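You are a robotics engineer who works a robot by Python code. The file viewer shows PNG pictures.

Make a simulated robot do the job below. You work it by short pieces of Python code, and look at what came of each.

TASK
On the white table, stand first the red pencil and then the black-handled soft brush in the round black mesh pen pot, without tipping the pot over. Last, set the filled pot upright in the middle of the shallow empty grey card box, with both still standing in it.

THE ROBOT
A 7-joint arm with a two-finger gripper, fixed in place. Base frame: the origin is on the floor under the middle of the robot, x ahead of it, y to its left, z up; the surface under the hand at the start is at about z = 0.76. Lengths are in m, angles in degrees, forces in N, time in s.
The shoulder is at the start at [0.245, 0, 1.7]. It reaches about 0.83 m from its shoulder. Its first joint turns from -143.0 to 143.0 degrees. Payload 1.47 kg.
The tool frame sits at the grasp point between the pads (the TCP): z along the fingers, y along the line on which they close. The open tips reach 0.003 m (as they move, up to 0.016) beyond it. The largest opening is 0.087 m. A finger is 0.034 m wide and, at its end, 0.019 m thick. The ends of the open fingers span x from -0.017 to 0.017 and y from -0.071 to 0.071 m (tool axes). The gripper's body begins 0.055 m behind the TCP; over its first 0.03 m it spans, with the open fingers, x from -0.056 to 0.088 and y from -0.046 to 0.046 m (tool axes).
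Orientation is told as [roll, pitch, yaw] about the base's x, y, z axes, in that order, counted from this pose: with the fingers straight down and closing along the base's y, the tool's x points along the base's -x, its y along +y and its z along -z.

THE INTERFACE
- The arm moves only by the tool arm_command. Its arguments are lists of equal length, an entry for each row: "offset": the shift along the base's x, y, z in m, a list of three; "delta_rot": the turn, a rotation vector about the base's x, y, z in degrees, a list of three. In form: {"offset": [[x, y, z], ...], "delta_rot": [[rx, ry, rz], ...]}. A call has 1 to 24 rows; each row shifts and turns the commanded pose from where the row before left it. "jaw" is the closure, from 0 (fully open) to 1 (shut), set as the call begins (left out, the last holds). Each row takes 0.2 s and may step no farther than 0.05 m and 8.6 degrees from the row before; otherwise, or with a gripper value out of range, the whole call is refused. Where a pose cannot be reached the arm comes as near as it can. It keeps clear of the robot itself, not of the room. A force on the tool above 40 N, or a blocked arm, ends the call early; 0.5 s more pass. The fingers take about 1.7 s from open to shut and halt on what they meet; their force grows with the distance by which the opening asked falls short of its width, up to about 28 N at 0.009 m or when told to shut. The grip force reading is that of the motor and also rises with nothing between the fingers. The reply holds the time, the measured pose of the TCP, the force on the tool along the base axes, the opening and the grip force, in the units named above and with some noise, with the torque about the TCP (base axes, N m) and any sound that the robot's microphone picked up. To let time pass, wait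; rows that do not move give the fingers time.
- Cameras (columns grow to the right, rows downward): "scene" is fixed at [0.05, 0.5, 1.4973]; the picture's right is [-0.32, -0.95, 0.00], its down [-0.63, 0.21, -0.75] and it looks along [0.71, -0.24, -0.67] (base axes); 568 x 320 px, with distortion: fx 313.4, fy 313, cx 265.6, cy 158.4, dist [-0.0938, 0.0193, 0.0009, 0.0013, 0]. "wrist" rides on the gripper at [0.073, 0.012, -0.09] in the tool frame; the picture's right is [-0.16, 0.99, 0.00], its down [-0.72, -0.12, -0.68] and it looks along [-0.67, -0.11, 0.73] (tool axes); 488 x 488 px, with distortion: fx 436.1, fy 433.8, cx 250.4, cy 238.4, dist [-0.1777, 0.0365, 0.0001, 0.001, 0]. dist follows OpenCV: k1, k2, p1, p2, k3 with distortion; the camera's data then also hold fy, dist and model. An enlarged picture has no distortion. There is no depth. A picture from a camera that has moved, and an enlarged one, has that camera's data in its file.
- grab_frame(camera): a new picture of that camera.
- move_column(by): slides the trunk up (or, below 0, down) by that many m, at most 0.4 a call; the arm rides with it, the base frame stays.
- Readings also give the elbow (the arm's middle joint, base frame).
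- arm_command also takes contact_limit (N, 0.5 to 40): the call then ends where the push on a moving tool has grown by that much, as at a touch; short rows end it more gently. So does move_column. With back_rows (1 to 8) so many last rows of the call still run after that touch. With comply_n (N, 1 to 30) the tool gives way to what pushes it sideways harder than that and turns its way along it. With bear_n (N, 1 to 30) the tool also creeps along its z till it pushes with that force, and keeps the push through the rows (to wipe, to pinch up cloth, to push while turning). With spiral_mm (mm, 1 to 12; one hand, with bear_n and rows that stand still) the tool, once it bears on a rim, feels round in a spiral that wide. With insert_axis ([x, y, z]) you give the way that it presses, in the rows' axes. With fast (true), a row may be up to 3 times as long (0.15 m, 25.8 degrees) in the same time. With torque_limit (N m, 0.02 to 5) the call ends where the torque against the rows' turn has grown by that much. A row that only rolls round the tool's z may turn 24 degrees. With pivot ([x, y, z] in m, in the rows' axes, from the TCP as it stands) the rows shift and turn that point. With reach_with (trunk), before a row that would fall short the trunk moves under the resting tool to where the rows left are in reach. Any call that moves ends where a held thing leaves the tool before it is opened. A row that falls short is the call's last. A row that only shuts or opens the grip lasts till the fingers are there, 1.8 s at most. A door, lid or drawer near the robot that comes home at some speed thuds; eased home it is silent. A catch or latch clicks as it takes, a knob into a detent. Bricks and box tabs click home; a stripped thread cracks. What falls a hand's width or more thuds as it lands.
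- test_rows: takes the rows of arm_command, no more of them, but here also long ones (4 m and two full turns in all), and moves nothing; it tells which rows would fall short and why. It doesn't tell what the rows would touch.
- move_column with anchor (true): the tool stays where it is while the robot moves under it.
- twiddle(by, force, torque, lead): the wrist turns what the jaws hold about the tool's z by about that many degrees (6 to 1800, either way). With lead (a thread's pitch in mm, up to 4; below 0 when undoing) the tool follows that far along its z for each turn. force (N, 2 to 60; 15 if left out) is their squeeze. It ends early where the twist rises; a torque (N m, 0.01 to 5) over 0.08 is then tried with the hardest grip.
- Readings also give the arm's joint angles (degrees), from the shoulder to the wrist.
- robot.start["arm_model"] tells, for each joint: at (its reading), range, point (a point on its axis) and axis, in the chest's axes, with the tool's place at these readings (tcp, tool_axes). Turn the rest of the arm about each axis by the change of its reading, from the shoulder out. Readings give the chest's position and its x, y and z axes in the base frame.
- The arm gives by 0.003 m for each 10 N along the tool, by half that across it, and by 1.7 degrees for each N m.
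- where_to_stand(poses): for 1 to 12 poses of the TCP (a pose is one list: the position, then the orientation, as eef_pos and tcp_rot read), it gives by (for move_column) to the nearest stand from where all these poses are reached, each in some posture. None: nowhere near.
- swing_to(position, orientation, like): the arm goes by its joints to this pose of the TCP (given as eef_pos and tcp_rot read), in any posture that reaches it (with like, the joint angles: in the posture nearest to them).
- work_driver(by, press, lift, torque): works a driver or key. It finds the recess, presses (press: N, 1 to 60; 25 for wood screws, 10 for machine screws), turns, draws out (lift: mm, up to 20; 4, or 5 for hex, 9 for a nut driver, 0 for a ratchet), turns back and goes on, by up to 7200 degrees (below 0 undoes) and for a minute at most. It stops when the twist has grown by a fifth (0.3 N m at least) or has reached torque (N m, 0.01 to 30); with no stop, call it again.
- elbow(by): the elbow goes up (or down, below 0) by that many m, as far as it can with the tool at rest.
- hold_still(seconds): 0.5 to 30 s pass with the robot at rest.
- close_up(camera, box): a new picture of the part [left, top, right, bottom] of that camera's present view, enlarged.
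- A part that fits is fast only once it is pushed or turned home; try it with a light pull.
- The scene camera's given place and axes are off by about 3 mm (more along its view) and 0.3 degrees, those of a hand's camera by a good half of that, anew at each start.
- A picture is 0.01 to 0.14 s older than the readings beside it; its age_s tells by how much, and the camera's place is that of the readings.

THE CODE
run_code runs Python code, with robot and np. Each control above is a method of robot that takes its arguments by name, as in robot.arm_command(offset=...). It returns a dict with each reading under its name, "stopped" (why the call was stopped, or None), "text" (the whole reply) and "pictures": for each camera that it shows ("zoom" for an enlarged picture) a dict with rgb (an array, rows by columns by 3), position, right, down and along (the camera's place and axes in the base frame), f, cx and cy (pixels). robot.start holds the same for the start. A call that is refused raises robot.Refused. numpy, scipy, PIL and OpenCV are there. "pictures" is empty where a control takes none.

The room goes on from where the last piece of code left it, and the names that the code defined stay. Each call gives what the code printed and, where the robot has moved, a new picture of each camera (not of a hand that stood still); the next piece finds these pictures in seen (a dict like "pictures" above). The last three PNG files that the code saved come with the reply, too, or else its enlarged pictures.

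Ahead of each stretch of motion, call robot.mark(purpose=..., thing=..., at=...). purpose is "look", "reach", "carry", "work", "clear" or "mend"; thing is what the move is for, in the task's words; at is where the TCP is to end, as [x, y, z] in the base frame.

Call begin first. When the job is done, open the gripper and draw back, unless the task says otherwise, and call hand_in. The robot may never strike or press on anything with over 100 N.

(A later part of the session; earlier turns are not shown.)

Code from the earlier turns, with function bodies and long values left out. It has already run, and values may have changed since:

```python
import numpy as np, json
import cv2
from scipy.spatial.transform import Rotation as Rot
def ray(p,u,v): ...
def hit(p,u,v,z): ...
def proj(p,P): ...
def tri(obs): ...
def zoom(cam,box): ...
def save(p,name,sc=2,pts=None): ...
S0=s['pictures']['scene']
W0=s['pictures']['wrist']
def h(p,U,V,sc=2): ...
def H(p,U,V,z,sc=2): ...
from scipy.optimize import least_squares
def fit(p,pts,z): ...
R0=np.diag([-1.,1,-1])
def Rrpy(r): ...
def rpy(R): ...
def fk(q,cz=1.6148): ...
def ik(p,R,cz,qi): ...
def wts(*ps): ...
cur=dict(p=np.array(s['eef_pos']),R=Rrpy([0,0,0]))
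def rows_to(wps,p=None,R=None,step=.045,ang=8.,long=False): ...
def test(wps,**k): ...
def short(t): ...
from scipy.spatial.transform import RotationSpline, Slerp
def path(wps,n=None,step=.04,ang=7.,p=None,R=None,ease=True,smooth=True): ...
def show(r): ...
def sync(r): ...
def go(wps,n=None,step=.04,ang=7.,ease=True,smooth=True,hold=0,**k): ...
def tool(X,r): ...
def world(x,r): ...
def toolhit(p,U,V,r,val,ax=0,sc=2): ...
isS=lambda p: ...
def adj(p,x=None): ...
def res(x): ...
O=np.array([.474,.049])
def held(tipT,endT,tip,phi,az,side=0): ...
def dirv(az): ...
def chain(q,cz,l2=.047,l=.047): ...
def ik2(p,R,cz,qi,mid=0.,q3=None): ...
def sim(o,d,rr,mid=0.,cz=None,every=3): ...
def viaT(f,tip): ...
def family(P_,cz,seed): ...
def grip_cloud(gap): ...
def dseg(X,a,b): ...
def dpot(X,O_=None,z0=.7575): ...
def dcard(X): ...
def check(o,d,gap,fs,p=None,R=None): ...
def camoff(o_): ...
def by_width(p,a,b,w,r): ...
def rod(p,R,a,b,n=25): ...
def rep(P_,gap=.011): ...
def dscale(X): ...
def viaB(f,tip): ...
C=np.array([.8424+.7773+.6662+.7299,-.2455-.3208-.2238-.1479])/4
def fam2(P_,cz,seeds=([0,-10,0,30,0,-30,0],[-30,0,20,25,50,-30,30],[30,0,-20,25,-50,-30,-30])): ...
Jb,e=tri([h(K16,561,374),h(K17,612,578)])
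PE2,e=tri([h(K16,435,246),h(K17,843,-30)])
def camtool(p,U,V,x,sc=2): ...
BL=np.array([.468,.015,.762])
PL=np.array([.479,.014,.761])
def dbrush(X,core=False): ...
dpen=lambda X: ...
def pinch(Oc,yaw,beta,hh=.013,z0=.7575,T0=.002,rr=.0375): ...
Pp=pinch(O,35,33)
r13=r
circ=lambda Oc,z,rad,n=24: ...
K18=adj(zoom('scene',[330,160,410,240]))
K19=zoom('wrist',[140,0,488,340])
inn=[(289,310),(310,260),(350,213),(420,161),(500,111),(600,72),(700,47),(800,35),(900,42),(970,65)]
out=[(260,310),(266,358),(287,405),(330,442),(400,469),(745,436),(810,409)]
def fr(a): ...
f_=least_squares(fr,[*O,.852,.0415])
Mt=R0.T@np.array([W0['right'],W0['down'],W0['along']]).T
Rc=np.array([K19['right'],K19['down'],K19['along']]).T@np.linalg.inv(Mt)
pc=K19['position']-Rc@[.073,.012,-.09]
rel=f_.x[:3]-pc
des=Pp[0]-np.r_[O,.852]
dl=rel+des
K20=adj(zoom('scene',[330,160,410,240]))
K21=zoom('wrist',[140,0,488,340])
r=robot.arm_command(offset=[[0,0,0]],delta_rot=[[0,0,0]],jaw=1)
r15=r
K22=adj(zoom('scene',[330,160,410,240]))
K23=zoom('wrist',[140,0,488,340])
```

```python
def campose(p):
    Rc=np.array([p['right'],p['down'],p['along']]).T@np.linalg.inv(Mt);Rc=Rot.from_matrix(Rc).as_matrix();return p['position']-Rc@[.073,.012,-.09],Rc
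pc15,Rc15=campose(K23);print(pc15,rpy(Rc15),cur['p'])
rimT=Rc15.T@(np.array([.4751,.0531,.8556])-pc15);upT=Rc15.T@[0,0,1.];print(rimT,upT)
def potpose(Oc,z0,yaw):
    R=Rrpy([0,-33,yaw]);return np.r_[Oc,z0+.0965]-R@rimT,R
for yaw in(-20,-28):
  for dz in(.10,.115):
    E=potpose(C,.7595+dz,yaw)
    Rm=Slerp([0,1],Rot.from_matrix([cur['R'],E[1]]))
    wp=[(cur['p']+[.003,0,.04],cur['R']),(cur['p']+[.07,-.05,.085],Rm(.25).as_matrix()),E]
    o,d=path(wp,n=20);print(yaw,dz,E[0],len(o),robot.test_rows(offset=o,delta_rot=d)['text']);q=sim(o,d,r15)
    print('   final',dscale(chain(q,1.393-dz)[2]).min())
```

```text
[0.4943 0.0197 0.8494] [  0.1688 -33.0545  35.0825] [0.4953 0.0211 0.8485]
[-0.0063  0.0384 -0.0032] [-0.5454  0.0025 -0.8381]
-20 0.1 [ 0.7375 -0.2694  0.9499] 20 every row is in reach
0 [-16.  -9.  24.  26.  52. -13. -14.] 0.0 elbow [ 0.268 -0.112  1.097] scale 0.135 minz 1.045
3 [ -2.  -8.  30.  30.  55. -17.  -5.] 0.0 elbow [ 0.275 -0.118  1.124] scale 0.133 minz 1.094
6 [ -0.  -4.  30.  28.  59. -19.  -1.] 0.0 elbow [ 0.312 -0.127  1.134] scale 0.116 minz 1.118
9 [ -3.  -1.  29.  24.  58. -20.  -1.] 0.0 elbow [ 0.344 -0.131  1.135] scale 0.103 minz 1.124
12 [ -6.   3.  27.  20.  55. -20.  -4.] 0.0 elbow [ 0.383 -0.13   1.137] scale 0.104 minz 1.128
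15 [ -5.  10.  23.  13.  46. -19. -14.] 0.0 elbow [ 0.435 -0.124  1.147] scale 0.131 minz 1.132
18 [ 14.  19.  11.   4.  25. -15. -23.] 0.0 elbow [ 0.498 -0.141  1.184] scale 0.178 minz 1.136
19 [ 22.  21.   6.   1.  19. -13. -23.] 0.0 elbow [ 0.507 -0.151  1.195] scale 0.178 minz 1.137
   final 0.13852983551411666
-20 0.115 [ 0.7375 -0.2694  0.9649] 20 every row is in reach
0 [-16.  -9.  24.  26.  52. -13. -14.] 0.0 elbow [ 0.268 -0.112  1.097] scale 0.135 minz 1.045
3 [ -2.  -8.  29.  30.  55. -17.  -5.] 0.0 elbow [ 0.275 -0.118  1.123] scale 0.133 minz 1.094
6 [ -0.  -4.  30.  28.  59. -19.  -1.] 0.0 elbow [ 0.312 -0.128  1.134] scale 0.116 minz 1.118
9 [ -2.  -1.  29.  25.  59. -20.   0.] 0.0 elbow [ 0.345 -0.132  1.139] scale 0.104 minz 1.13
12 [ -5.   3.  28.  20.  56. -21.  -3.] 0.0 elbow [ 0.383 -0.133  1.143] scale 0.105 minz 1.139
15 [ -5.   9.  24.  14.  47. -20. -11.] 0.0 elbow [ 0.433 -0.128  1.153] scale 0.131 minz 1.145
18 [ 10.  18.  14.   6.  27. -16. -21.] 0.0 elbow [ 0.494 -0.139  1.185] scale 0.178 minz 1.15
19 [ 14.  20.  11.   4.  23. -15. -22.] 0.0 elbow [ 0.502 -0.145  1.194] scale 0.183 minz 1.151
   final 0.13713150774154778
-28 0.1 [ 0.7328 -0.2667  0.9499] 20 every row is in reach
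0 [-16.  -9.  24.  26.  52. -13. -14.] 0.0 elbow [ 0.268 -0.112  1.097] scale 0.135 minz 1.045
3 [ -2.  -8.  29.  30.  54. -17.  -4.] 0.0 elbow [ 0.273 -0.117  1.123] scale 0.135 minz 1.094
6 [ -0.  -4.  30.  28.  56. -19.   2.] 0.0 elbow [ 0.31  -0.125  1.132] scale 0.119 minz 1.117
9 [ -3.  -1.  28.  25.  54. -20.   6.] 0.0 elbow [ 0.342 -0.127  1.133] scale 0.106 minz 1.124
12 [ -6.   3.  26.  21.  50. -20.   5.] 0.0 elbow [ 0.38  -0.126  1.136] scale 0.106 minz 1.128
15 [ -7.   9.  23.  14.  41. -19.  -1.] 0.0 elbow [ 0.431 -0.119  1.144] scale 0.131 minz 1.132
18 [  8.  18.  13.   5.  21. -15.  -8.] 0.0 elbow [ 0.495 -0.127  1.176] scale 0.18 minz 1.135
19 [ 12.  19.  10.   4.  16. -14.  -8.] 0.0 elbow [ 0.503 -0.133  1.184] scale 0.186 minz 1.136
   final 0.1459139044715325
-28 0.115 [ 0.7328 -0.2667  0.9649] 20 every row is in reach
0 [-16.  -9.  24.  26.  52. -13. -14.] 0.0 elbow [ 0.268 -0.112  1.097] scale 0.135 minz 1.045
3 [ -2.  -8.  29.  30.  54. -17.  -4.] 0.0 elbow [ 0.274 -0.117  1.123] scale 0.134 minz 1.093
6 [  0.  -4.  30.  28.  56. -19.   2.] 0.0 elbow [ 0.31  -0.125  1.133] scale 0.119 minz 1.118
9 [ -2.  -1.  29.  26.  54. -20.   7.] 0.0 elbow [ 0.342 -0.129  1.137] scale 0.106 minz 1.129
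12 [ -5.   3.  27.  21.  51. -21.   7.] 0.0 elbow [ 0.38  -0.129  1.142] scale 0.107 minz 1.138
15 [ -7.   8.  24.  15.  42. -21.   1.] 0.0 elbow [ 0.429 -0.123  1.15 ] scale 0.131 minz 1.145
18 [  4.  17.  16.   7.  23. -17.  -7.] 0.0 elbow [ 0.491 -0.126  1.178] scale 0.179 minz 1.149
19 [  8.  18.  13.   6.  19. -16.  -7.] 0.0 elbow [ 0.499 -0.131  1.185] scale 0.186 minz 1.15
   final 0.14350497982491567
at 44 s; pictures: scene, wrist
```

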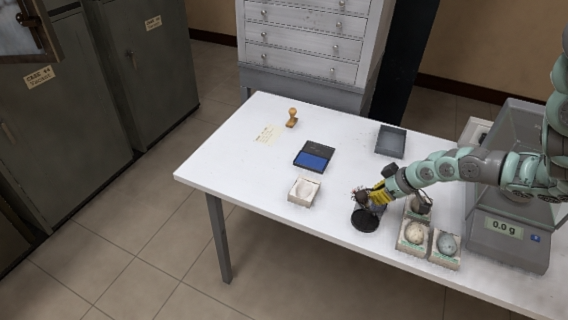

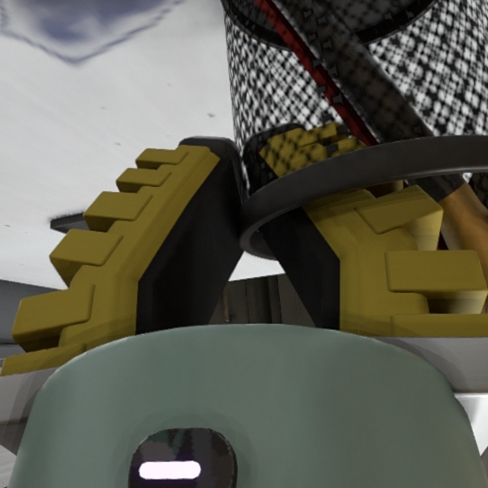

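```python
robot.mark(purpose='carry',thing='filled pen pot',at=potpose(C,.7595,-28)[0].round(3).tolist())
r=go([(cur['p']+[.002,0,.026],cur['R'])],n=4);r16=r
K24=adj(zoom('scene',[330,150,420,240]));save(K24,'a.png',pts=circ(O+[.002,.001],.7575+.026,.042)+circ(O+[.002,.001],.852+.026,.0415))
K25=zoom('wrist',[140,0,488,340]);pc16,Rc16=campose(K25);rc=pc16+Rc16@rimT;save(K25,'b.png',pts=circ(rc[:2],rc[2],.0415,48))
```

```text
{'stopped': None, 'time_s': 44.8, 'eef_pos': [0.496, 0.0193, 0.8741], 'tcp_rot': [0.0, -32.9, 35.1], 'ft_force': [-0.5, -0.4, -1.4], 'moment': [-0.03, -0.02, 0.0], 'finger_gap': 0.0003, 'grip_force': 24.8, 'joint angles': [-12.1, -8.9, 25.7, 27.0, 53.2, -14.2, -12.3], 'elbow': [0.2707, -0.1155, 1.1074], 'chest position': [0.0001, -0.0003, 1.393]}
  > joints allow a turn about the tool's z of: [290.0, -10.0]
3.45 times; it has an f, cx and cy of its own
1.26 times; it has an f, cx and cy of its own
at 45 s; pictures: scene, wrist, a.png, b.png
```

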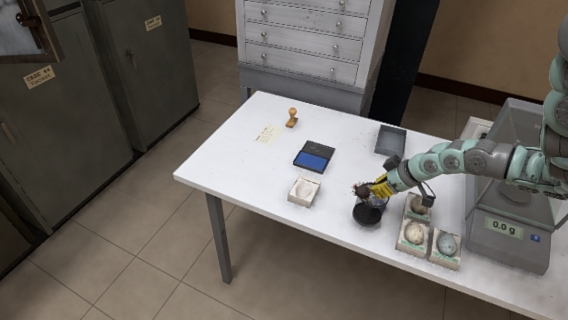

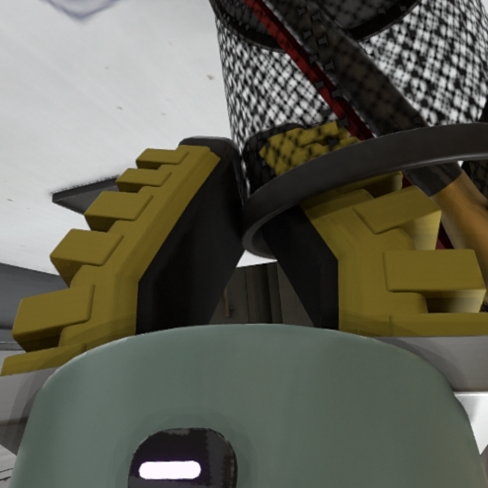

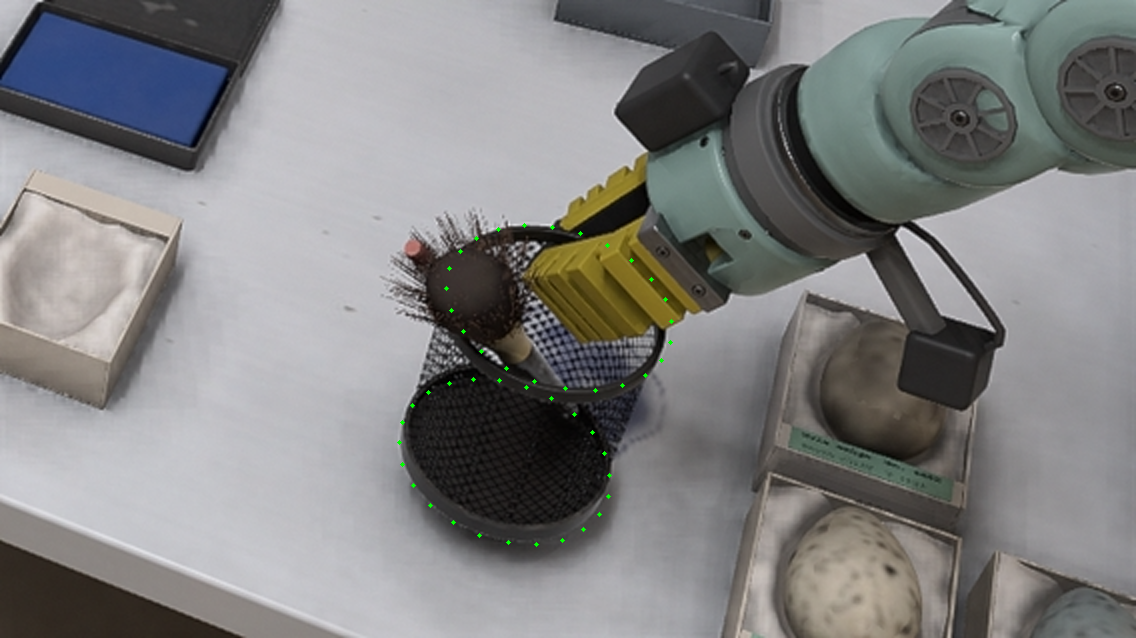

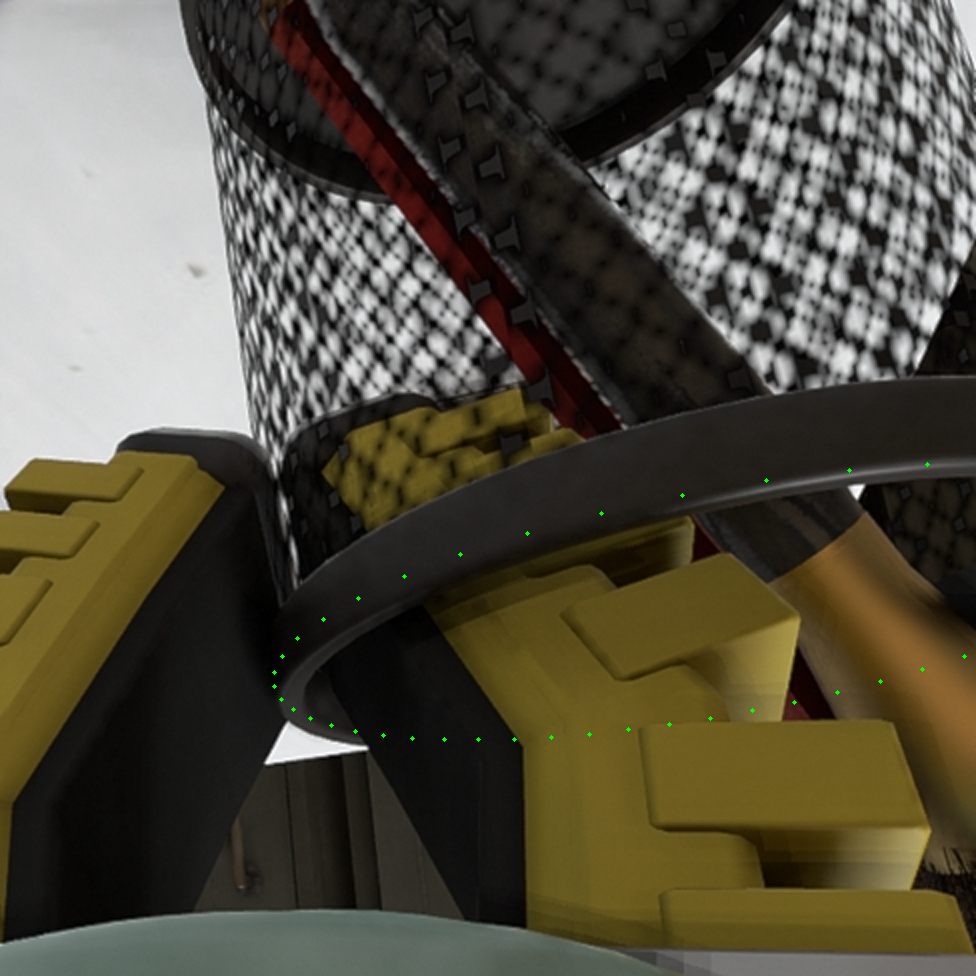

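```python
yawE=-28
E=potpose(C,.7595+.108,yawE);RE=Rot.from_rotvec(np.r_[dirv(yawE),0]*3,degrees=True).as_matrix()@E[1];E=(E[0],RE)
Rm=Slerp([0,1],Rot.from_matrix([cur['R'],E[1]]))
wp=[(cur['p']+[.055,-.045,.05],Rm(.2).as_matrix()),E]
o,d=path(wp,n=20);q=sim(o,d,r16,every=5)
r=go(wp,n=20);r17=r
K26=adj(zoom('scene',[350,80,440,170]));save(K26,'a.png')
K27=zoom('wrist',[140,0,488,340]);save(K27,'b.png')
```

```text
0 [-10.  -9.  26.  27.  54. -15. -11.] 0.0 elbow [ 0.27  -0.116  1.109] scale 0.132 minz 1.064
5 [ -0.  -4.  30.  28.  59. -18.  -1.] 0.0 elbow [ 0.305 -0.129  1.131] scale 0.113 minz 1.111
10 [ -3.   1.  29.  23.  56. -20.   4.] 0.0 elbow [ 0.354 -0.134  1.137] scale 0.1 minz 1.127
15 [ -6.   9.  24.  14.  45. -20.  -3.] 0.0 elbow [ 0.429 -0.127  1.148] scale 0.127 minz 1.137
19 [ 12.  19.  12.   4.  22. -15. -11.] 0.0 elbow [ 0.499 -0.138  1.186] scale 0.182 minz 1.142
{'stopped': None, 'time_s': 49.4, 'eef_pos': [0.7326, -0.2671, 0.9578], 'tcp_rot': [3.5, -32.9, -29.9], 'ft_force': [-0.1, 0.0, -1.3], 'moment': [-0.07, 0.02, -0.02], 'finger_gap': 0.0003, 'grip_force': 25.0, 'joint angles': [6.7, 22.1, 14.5, -1.1, 27.5, -11.3, -20.2], 'elbow': [0.5144, -0.1339, 1.213], 'chest position': [0.0002, 0.0004, 1.3972]}
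  > joints allow a turn about the tool's z of: [200.0, -180.0]
3.43 times; it has an f, cx and cy of its own
1.26 times; it has an f, cx and cy of its own
at 49 s; pictures: scene, wrist, a.png, b.png
```

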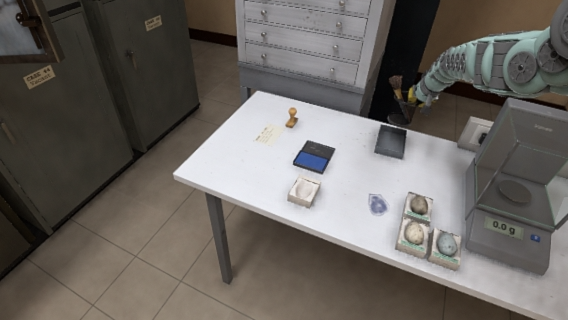

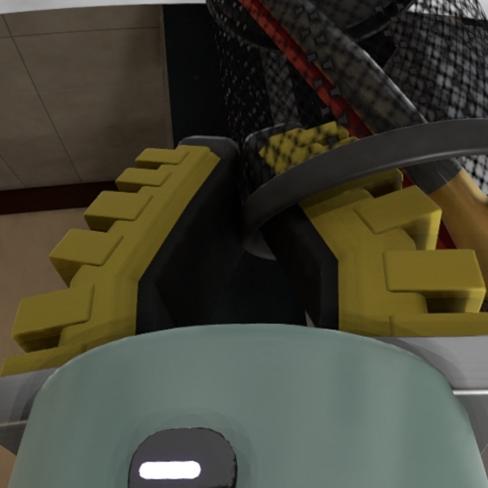

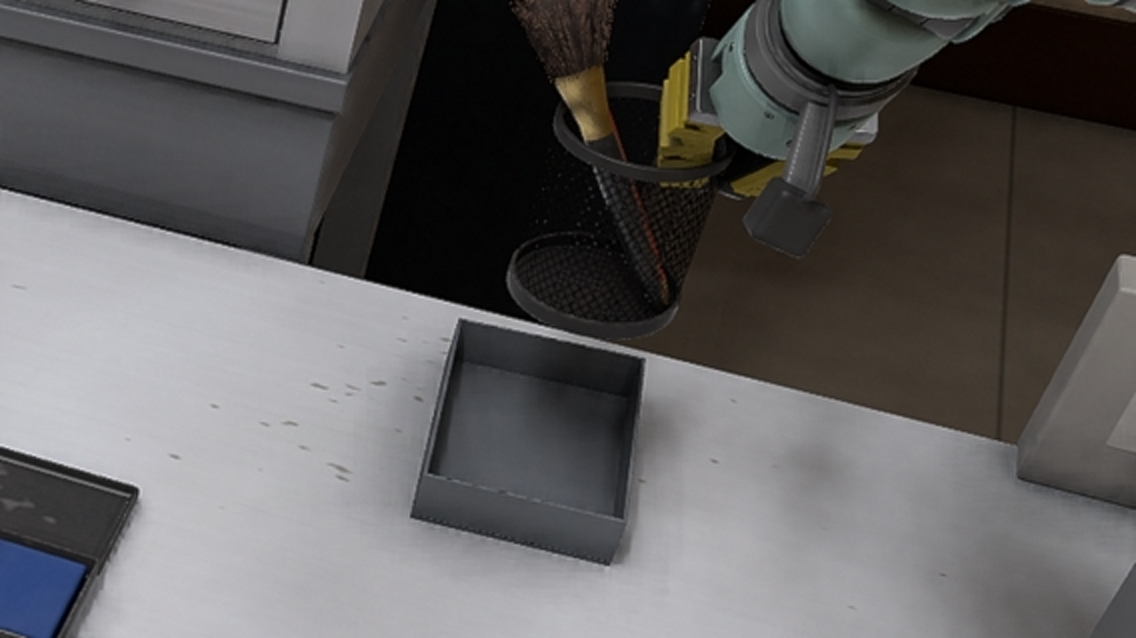

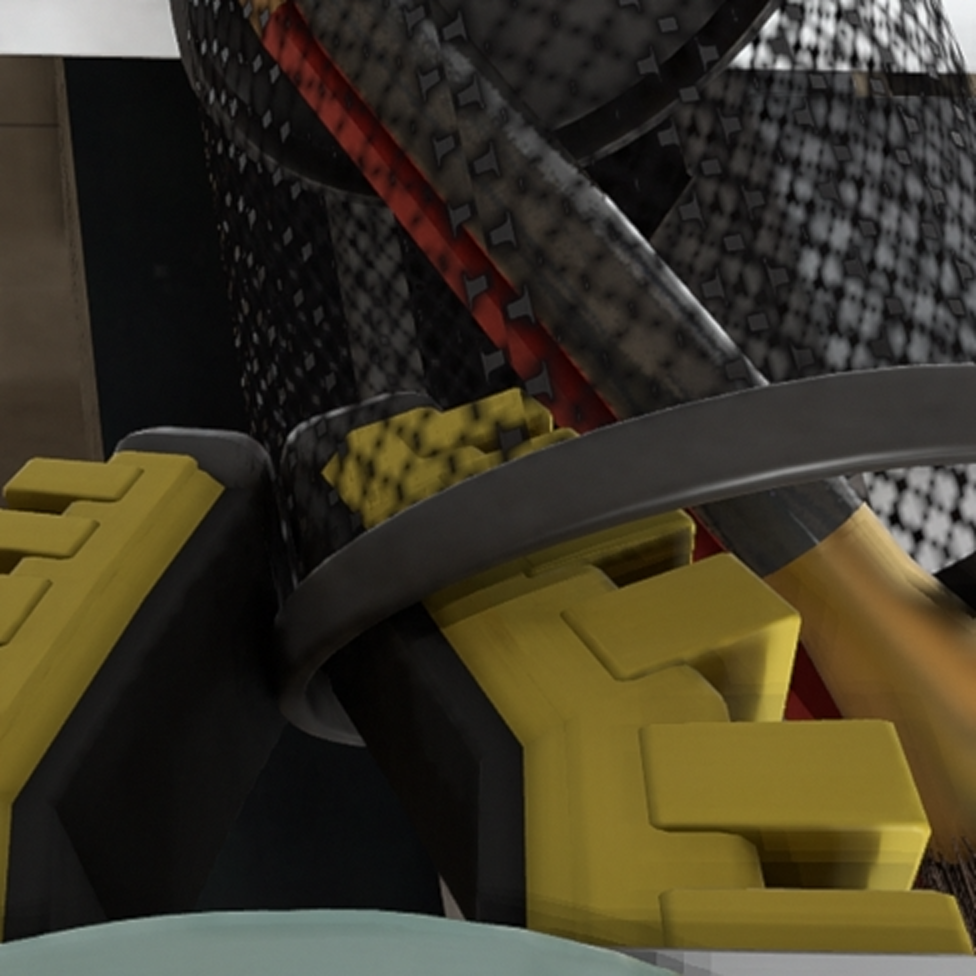

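```python
K28=adj(zoom('scene',[360,92,440,146]))
def bright(p,g=.6):
    q=dict(p);q['rgb']=(255*(p['rgb']/255.)**g).astype(np.uint8);return q
pc17,Rc17=campose(K27);print(pc17,rpy(Rc17))
save(bright(K28),'a.png')
```

```text
5.68 times; it has an f, cx and cy of its own
[ 0.7318 -0.2683  0.9568] [  3.4822 -32.9902 -29.8154]
at 49 s; pictures: a.png
```

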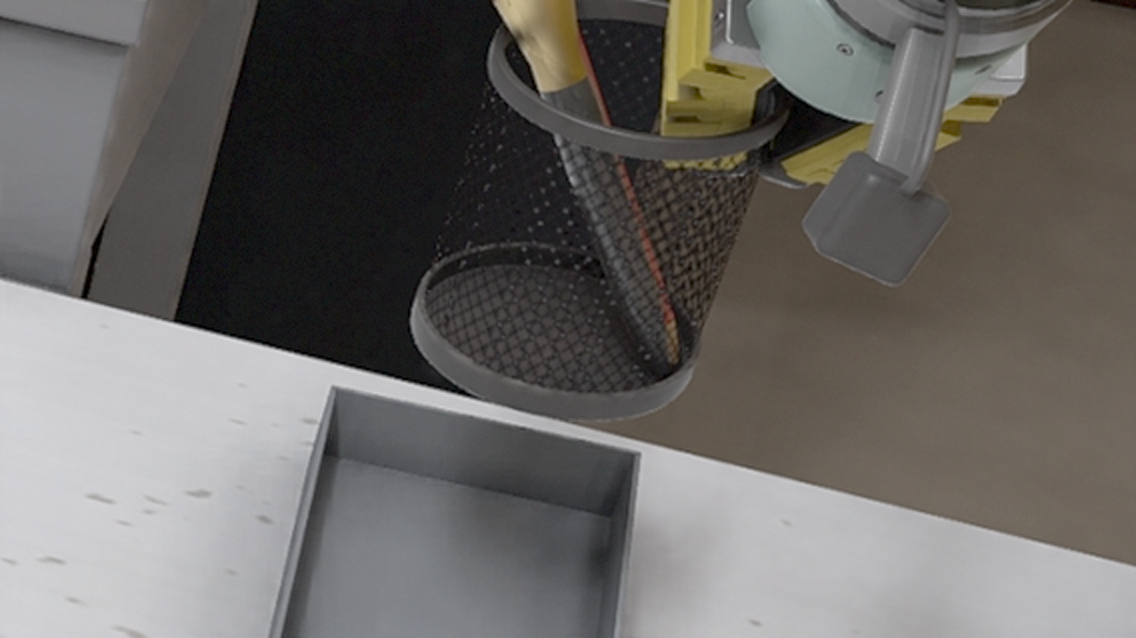

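```python
def ringres(p,pts,c,ax,hh,rad,dc=np.zeros(3)):
    e=[];c0=c+ax*hh
    a1=np.cross(ax,[1,0,0]);a1/=np.linalg.norm(a1);a2=np.cross(ax,a1);t=np.linspace(0,2*np.pi,720)
    Q=c0+rad*(np.cos(t)[:,None]*a1+np.sin(t)[:,None]*a2)
    for U,V in pts:
        o,d=ray(*h(p,U,V));o=o+dc;X=o+d*((c0-o)@ax)/(d@ax);sg=np.sign(np.linalg.norm(X-c0)-rad)
        e.append(sg*np.linalg.norm(np.cross(Q-o,d),axis=1).min())
    return e
def axv(a): v=np.array([a[0],a[1],1.]);return v/np.linalg.norm(v)
sb=[(411,325),(425,357),(460,385),(510,406),(560,417),(610,420),(655,411),(685,390)]
sr=[(490,75),(510,105),(550,131),(610,152),(670,161),(730,156),(770,140)]
wi=[(312,680),(350,640),(420,602),(550,550),(700,507),(850,474),(970,464)]
wl=[(300,585),(400,512),(500,468),(620,418),(770,384),(900,367),(970,365)]
wb=[(225,115),(300,173),(380,196),(600,162),(700,95),(780,5)]
def fitpot(Ks,sb,sr,Kw,wi,wl,wb,x0):
    def f(x):
        c=x[:3];ax=axv(x[3:5]);dc=x[5:8];Hh=x[8];bh=x[9]
        e=ringres(Ks,sb,c,ax,0,.042)+ringres(Ks,sr,c,ax,Hh-bh,.0415)+ringres(Kw,wi,c,ax,Hh,.0387,dc)+ringres(Kw,wl,c,ax,Hh-bh,.0415,dc)+ringres(Kw,wb,c,ax,.008,.042,dc)
        return np.r_[np.array(e)/.0005,dc/.002,(Hh-.096)/.002,(bh-.0075)/.002]
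    r=least_squares(f,np.r_[x0,0,0,0,0,0,.096,.0075],diff_step=None,x_scale=.002,jac='3-point');return r
F=fitpot(K28,sb,sr,K27,wi,wl,wb,[*C,.868]);print(F.x,np.degrees(F.x[3:5]),np.abs(F.fun).max());print(F.fun.round(1))
la=np.array([.8424+.7773-.6662-.7299,-.2455-.3208+.2238+.1479]);la/=np.linalg.norm(la);sa=np.array([-la[1],la[0]])
print('along, across',(F.x[:2]-C)@la,(F.x[:2]-C)@sa)
cs=np.array([H(K28,332,388,.787),H(K28,639,453,.787)]);print(cs)
```

```text
[ 0.7513 -0.2385  0.8676  0.0153  0.0044 -0.0005 -0.0025 -0.0005  0.0957  0.0066] [0.8742 0.2545] 2.462455993524788
[-1.4  0.1  0.2 -0.3 -0.4  0.1 -0.2 -1.3 -0.8  0.2  0.6  0.7  0.9  0.1 -0.4  0.5  0.3 -0.2 -0.2 -0.3  0.2 -0.2 -0.2 -0.1 -0.5  0.5 -0.1 -0.5 -0.9
 -0.7 -0.6 -0.4  1.6  0.1 -2.5 -0.3 -1.3 -0.3 -0.1 -0.5]
along, across 0.0005951671722609788 -0.004732921560322144
[[ 0.8414 -0.2447  0.787 ]
 [ 0.7772 -0.3202  0.787 ]]
at 49 s; pictures: none, as the robot has not moved
```

```python
cor=np.r_[C-F.x[:2],-.008];print(cor)
r=go([(cur['p']+cor,cur['R'])],n=2)
r=robot.move_column(by=-.06);show(r);cur['p']=cur['p']+[0,0,-.06];r18=r
K29=adj(zoom('scene',[355,106,435,160]));save(bright(K29),'a.png',pts=circ(C,.7996,.042,36))
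K30=zoom('wrist',[140,0,488,340]);save(bright(K30,.8),'b.png')
```

```text
[ 0.0027  0.004  -0.008 ]
{'stopped': None, 'time_s': 50.3, 'eef_pos': [0.734, -0.2628, 0.9511], 'tcp_rot': [3.5, -32.9, -30.0], 'ft_force': [0.8, -0.4, -1.8], 'moment': [-0.02, 0.05, 0.04], 'finger_gap': 0.0003, 'grip_force': 24.8, 'joint angles': [10.8, 22.5, 11.7, -1.8, 24.5, -10.2, -18.8], 'elbow': [0.5178, -0.1395, 1.2074], 'chest position': [0.0002, 0.0004, 1.3972]}
  > joints allow a turn about the tool's z of: [190.0, -180.0]
{'stopped': None, 'time_s': 51.6, 'eef_pos': [0.7355, -0.2629, 0.8917], 'tcp_rot': [3.6, -33.0, -29.9], 'ft_force': [-0.4, -0.3, -1.2], 'moment': [-0.07, 0.03, -0.03], 'finger_gap': 0.0003, 'grip_force': 24.2, 'joint angles': [10.1, 22.7, 12.1, -2.0, 25.0, -10.2, -19.4], 'elbow': [0.5173, -0.1379, 1.151], 'chest position': [0.0002, 0.0006, 1.3362]}
5.73 times; it has an f, cx and cy of its own
1.26 times; it has an f, cx and cy of its own
at 52 s; pictures: scene, wrist, a.png, b.png
```

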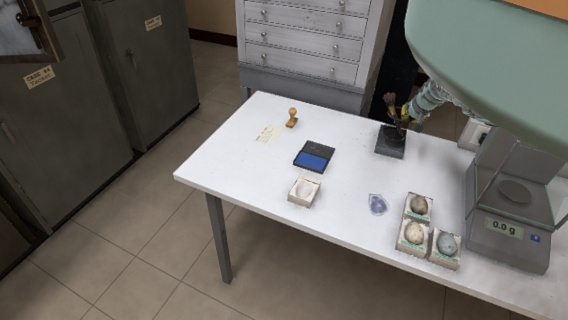

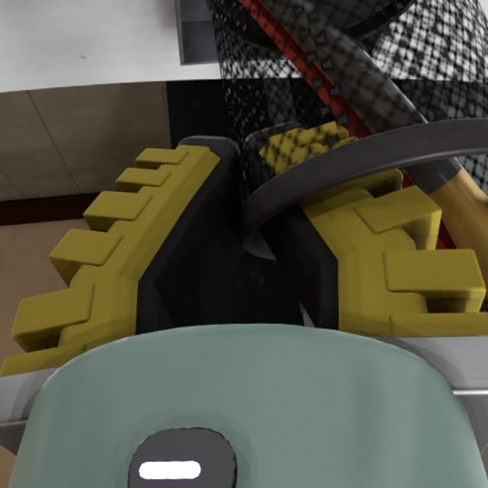

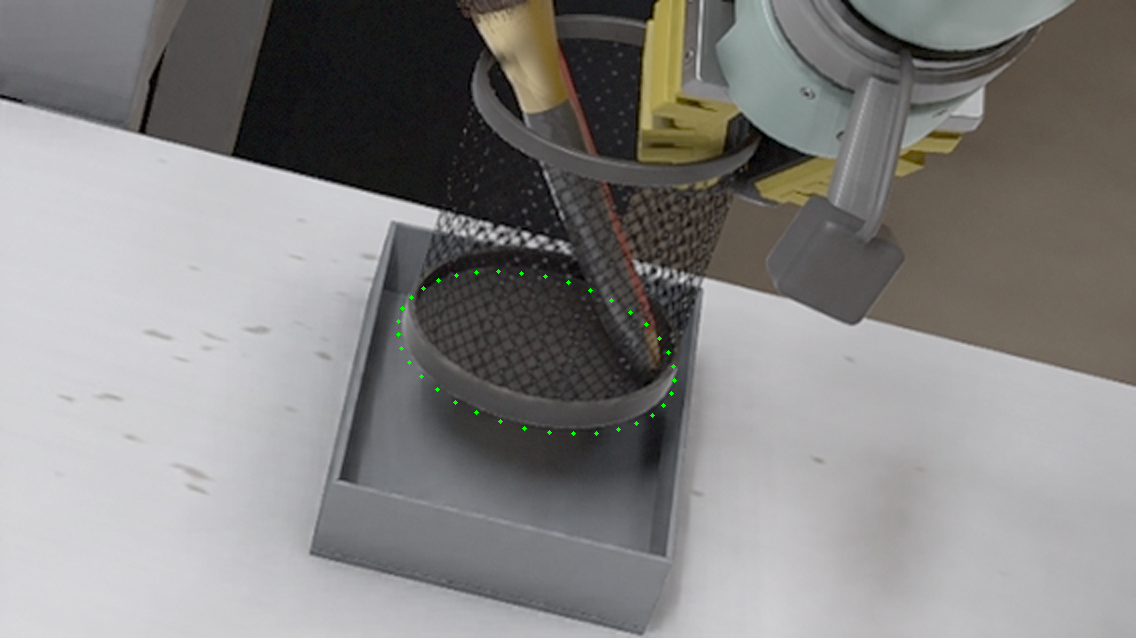

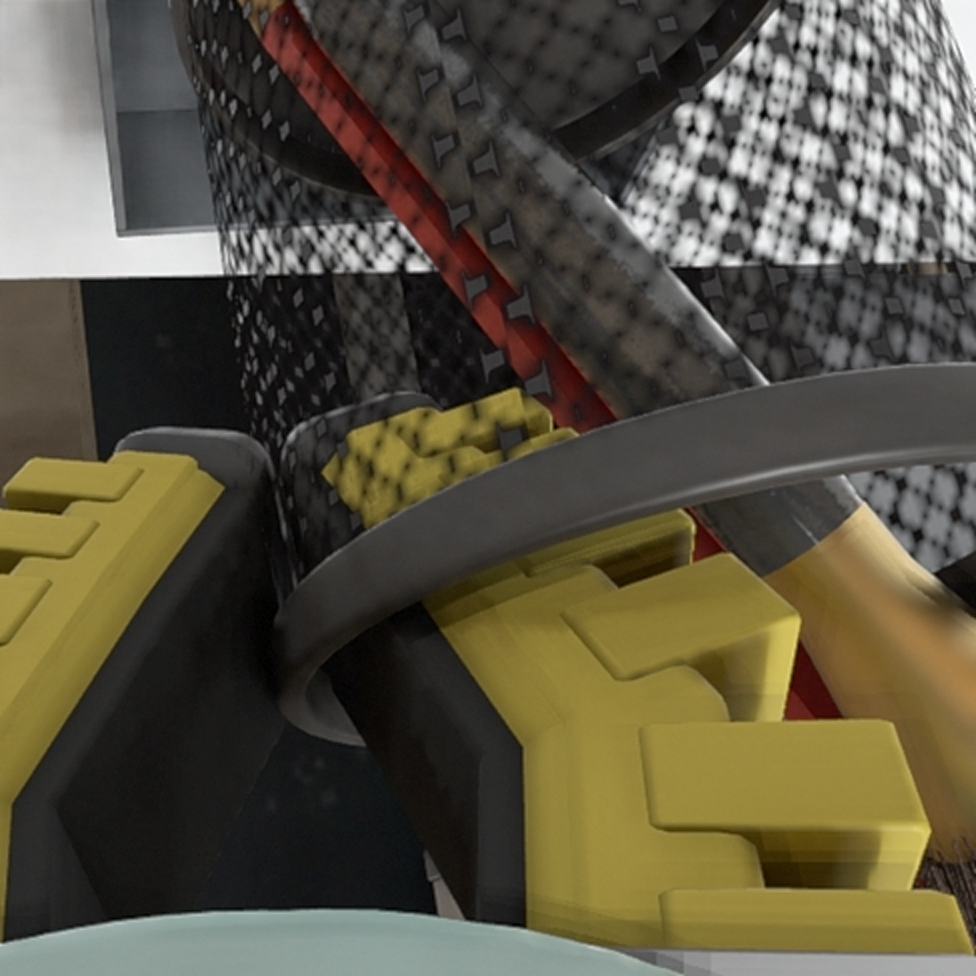

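```python
r=robot.move_column(by=-.045,contact_limit=3);show(r);r19=r
K31=adj(zoom('scene',[355,112,435,166]));save(bright(K31),'a.png',pts=circ(C,.7595,.042,36)+circ(C,.8555,.0415,36))
K32=zoom('wrist',[140,0,488,340]);save(bright(K32,.8),'b.png')
```

```text
{'stopped': 'the force on the tool changed by as much as was asked; the commanded pose is now the measured one', 'time_s': 54.8, 'eef_pos': [0.7352, -0.264, 0.8508], 'tcp_rot': [3.6, -33.0, -30.0], 'ft_force': [-0.2, 1.0, -0.6], 'moment': [-0.02, 0.01, -0.01], 'finger_gap': 0.0003, 'grip_force': 24.7, 'joint angles': [9.1, 22.8, 12.8, -2.0, 25.6, -10.4, -19.8], 'elbow': [0.5216, -0.1371, 1.1084], 'chest position': [0.0002, -0.0012, 1.2931]}
  > stopped: the force on the tool changed by as much as was asked; the commanded pose is now the measured one
5.74 times; it has an f, cx and cy of its own
1.26 times; it has an f, cx and cy of its own
at 55 s; pictures: scene, wrist, a.png, b.png
```

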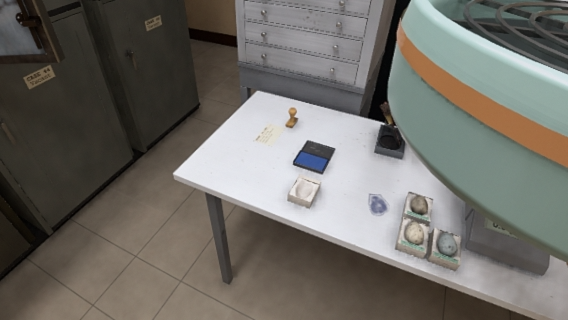

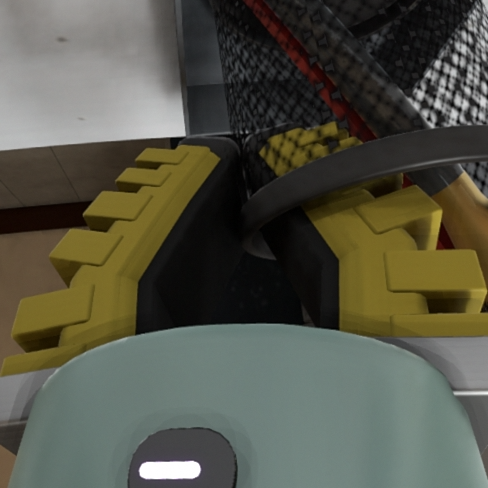

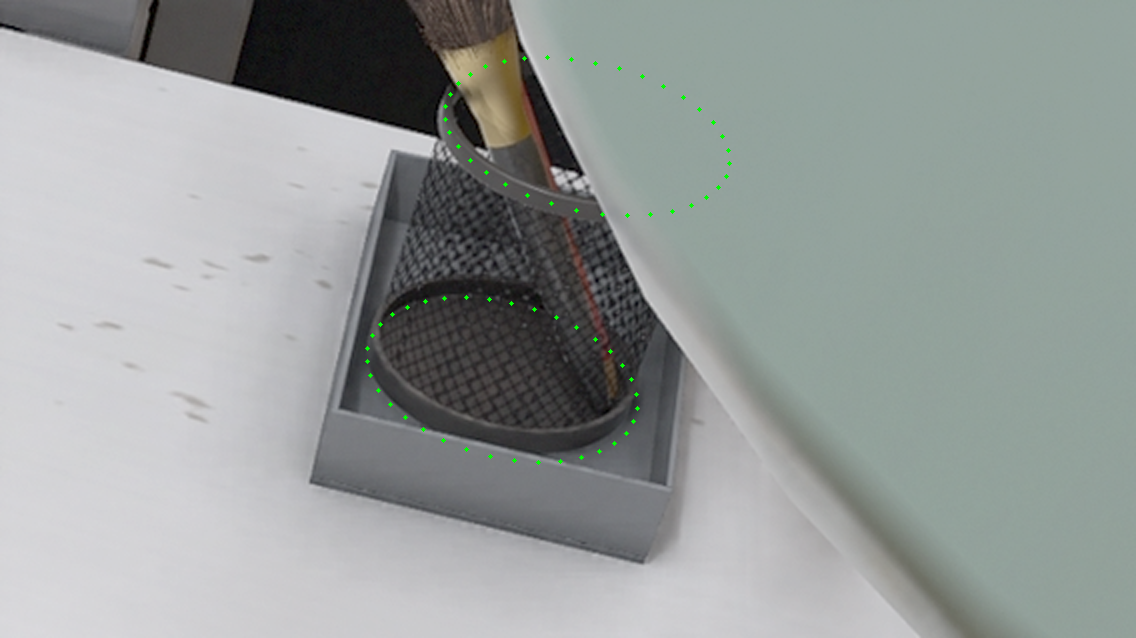

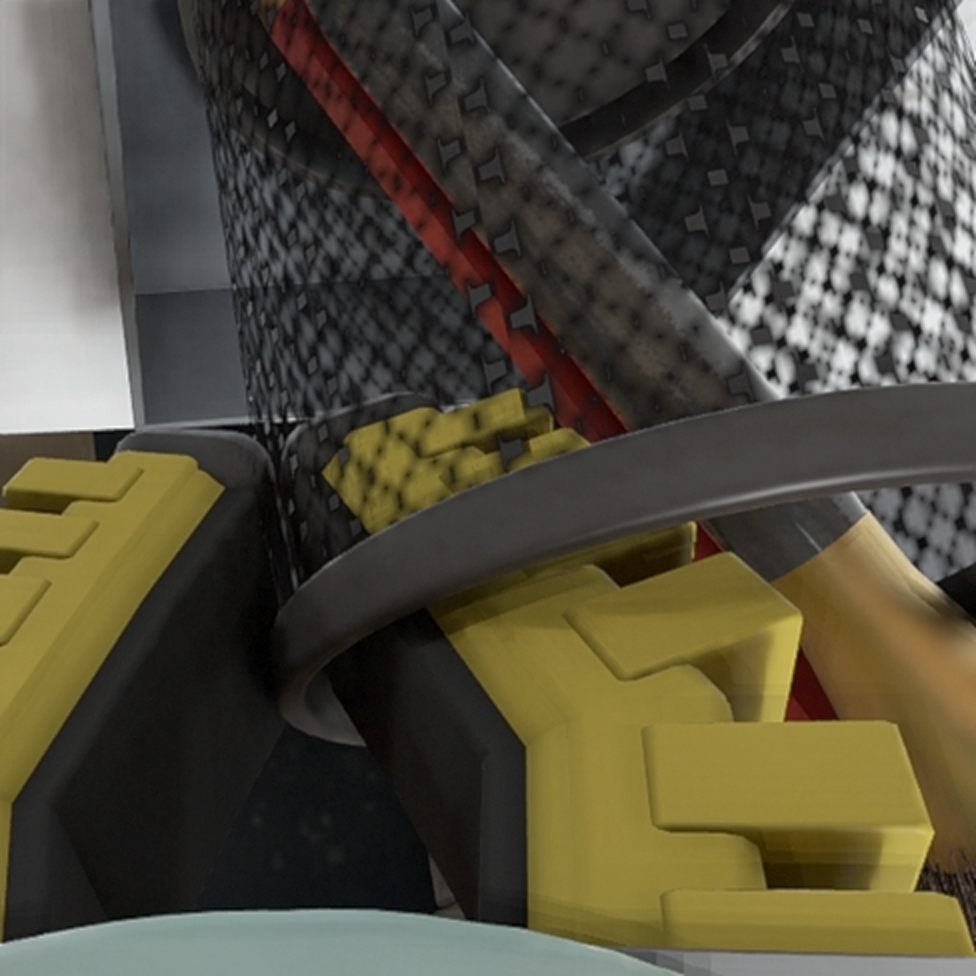

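```python
sync(r19)
robot.mark(purpose='clear',thing='filled pen pot',at=[.66,-.225,.99])
r=robot.arm_command(offset=[[0,0,0]],delta_rot=[[0,0,0]],jaw=.78);show(r)
if r['finger_gap']>.017:
    r=robot.move_column(by=.08);show(r);sync(r);r20=r
K33=adj(zoom('scene',[355,100,445,166]));save(bright(K33),'a.png',pts=circ(C,.7595,.042,36)+circ(C,.8555,.0415,36))
```

```text
{'stopped': None, 'time_s': 55.5, 'eef_pos': [0.735, -0.2643, 0.8508], 'tcp_rot': [3.7, -33.0, -29.9], 'ft_force': [-0.1, 0.4, 0.2], 'moment': [-0.01, 0.01, 0.02], 'finger_gap': 0.021, 'grip_force': 5.2, 'joint angles': [9.0, 22.8, 12.8, -2.0, 25.7, -10.4, -19.9], 'elbow': [0.5176, -0.1326, 1.1122], 'chest position': [0.0002, -0.0011, 1.2932]}
  > mean force: [-0.17, 0.08, -0.09]
  > joints allow a turn about the tool's z of: [190.0, -180.0]
{'stopped': None, 'time_s': 57.1, 'eef_pos': [0.7339, -0.2651, 0.9299], 'tcp_rot': [3.6, -33.0, -29.9], 'ft_force': [0.6, 0.1, 0.7], 'moment': [0.01, -0.03, 0.03], 'finger_gap': 0.021, 'grip_force': 4.9, 'joint angles': [10.4, 22.8, 12.0, -2.2, 25.1, -10.1, -19.7], 'elbow': [0.5187, -0.1376, 1.1908], 'chest position': [-0.001, -0.001, 1.3767]}
4.67 times; it has an f, cx and cy of its own
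at 57 s; pictures: scene, wrist, a.png
```

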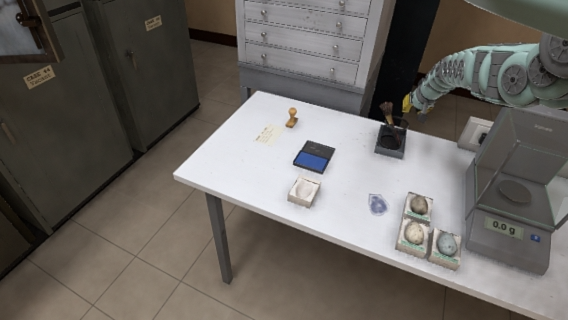

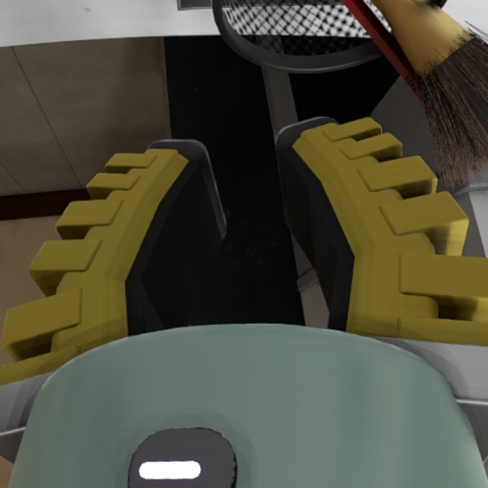

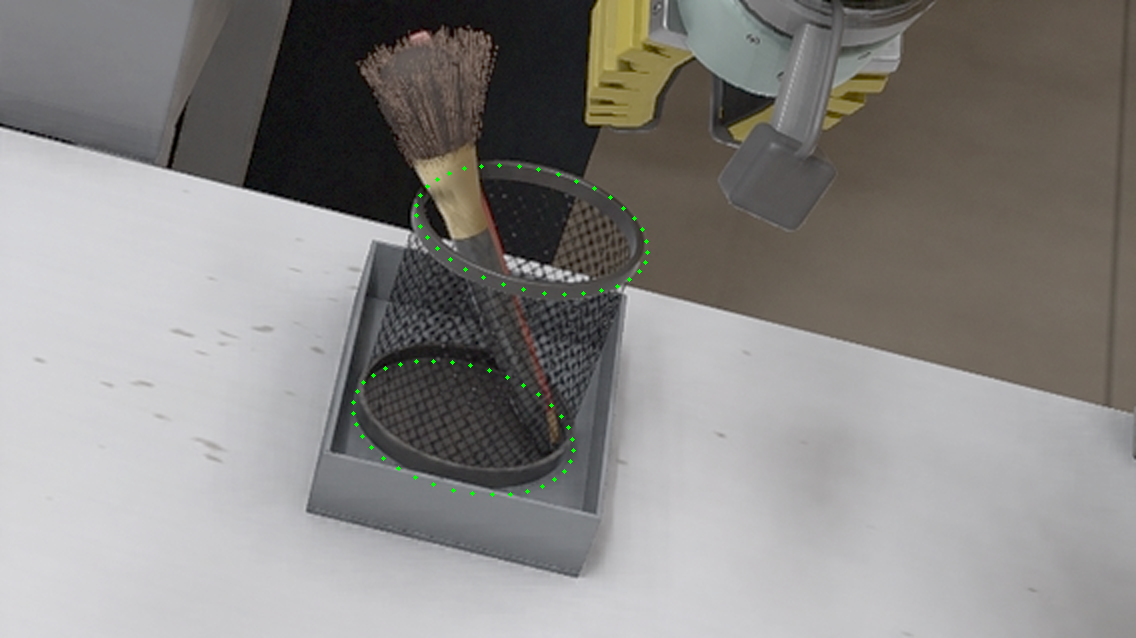

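```python
wp=[([.665,-.225,1.02],cur['R'])]
o,d=path(wp,n=7);q=sim(o,d,r20)
r=go(wp,n=7,jaw=0);r21=r
K34=adj(zoom('scene',[355,100,445,166]));save(bright(K34),'a.png')
K35=adj(zoom('scene',[240,90,568,290]));save(K35,'b.png')
sb=[(356,400),(365,432),(395,460),(450,481),(500,486),(540,478),(566,458)]
st=[(412,205),(430,178),(490,161),(550,168),(610,195),(642,230)]
Q=fit(K33,sb,.7597);Q2=fit(K33,st,.855);print(Q,Q2,[( (x[0][:2]-C)@la,(x[0][:2]-C)@sa) for x in(Q,Q2)])
print('box corners now',[H(K33,U,V,.7872).round(4) for U,V in((372,241),(627,295),(601,516),(325,450))])
```

```text
0 [  4.  23.  16.  -2.  31. -10. -24.] 0.0 elbow [ 0.517 -0.131  1.196] scale 0.182 minz 1.123
3 [-20.  31.  36. -11.  35.  -7. -53.] 0.0 elbow [ 0.508 -0.111  1.271] scale 0.183 minz 1.174
6 [-11.  37.  36. -15.   0.  -4. -36.] 28.7 elbow [ 0.501 -0.141  1.31 ] scale 0.186 minz 1.2
{'stopped': None, 'time_s': 59.5, 'eef_pos': [0.6655, -0.2258, 1.0229], 'tcp_rot': [3.6, -33.0, -29.9], 'ft_force': [0.8, 0.5, 0.3], 'moment': [0.05, 0.0, 0.0], 'finger_gap': 0.0871, 'grip_force': 0.2, 'joint angles': [9.9, 8.2, 24.2, 23.1, 40.8, -28.1, 19.4], 'elbow': [0.4063, -0.1499, 1.1589], 'chest position': [-0.0009, -0.001, 1.3767]}
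  > joints allow a turn about the tool's z of: [190.0, -190.0]
4.67 times; it has an f, cx and cy of its own
1.46 times; it has an f, cx and cy of its own
(array([ 0.7569, -0.2364,  0.041 ]), np.float64(0.0006915961200823009)) (array([ 0.7571, -0.2358,  0.0418]), np.float64(0.0004815572118567549)) [(np.float64(0.003426085209446012), np.float64(0.0005200269134955305)), (np.float64(0.0032122207918436714), np.float64(0.0010517717079455515))]
box corners now [array([ 0.8421, -0.2446,  0.7872]), array([ 0.7773, -0.3208,  0.7872]), array([ 0.6662, -0.2239,  0.7872]), array([ 0.7316, -0.1489,  0.7872])]
at 60 s; pictures: scene, wrist, a.png, b.png
```

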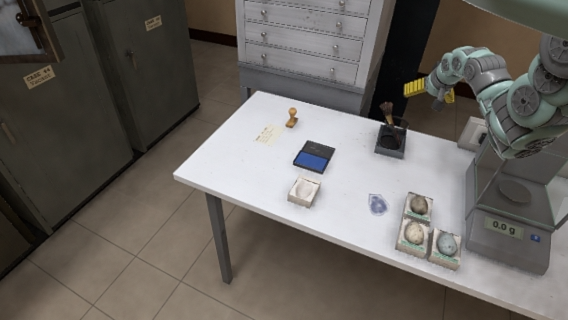

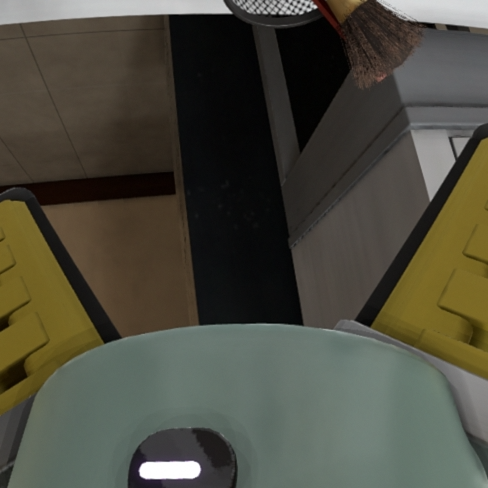

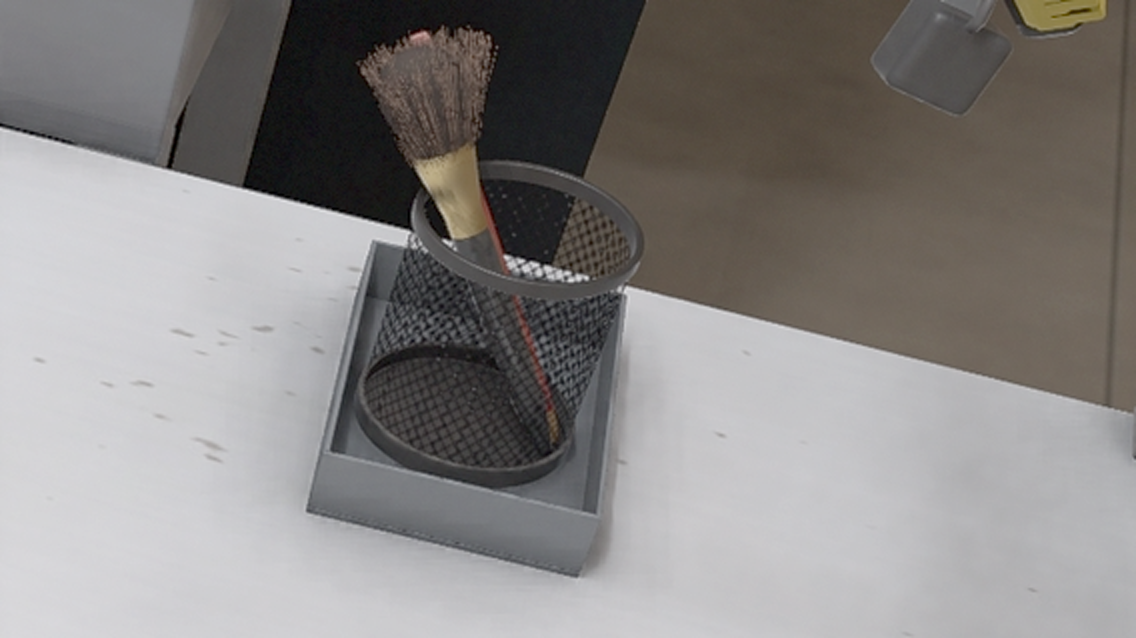

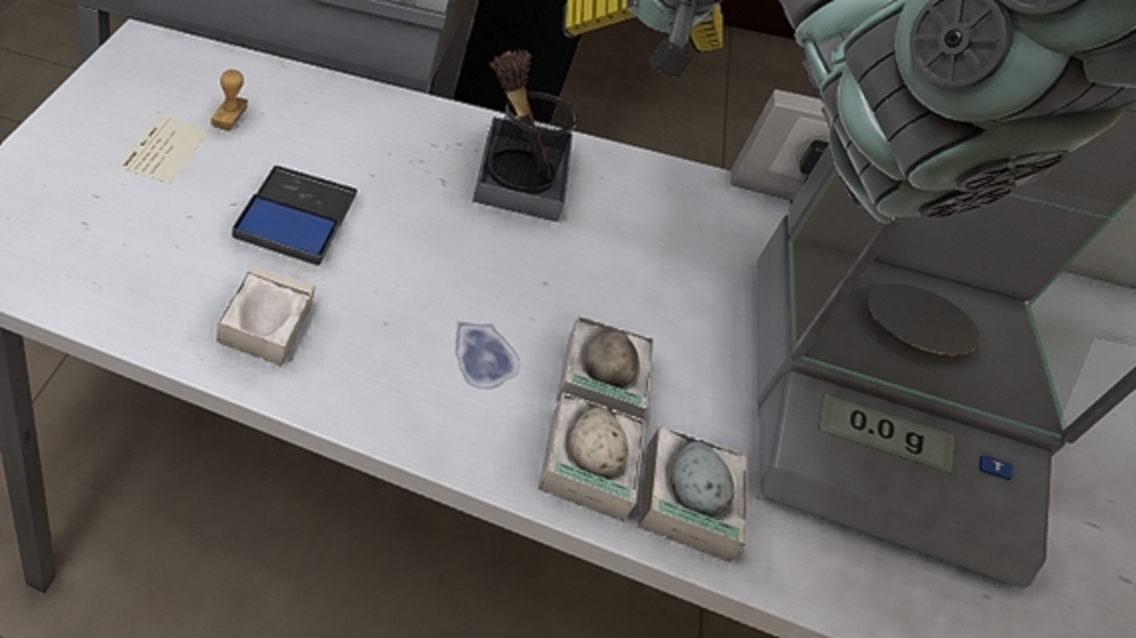

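```python
A_=cv2.cvtColor(S0['rgb'],cv2.COLOR_RGB2GRAY).astype(np.float32);B_=cv2.cvtColor(seen['scene']['rgb'],cv2.COLOR_RGB2GRAY).astype(np.float32)
for n,(l,t,r_,b) in dict(stamp=(282,104,302,130),label=(252,122,284,146),ink=(292,140,336,166),cardbox=(286,178,322,210),eggs=(394,190,464,272),balance=(468,200,552,277),greybox=(372,146,406,161)).items():
    res_=cv2.matchTemplate(B_[t-5:b+5,l-5:r_+5],A_[t:b,l:r_],cv2.TM_CCOEFF_NORMED);_,mx,_,loc=cv2.minMaxLoc(res_);print(n,'shift px',(loc[0]-5,loc[1]-5),round(mx,2))
print('arm centreline to balance',dscale(chain(r21['joint angles'],r21['chest position'][2])[2]).min())
```

```text
stamp shift px (0, 0) 1.0
label shift px (0, 0) 0.99
ink shift px (0, 0) 1.0
cardbox shift px (0, 0) 0.68
eggs shift px (0, 0) 0.99
balance shift px (0, 0) 0.98
greybox shift px (0, 0) 0.89
arm centreline to balance 0.10765144480568589
at 60 s; pictures: none, as the robot has not moved
```

Request:
hand_in()

```text
Handed in.
```

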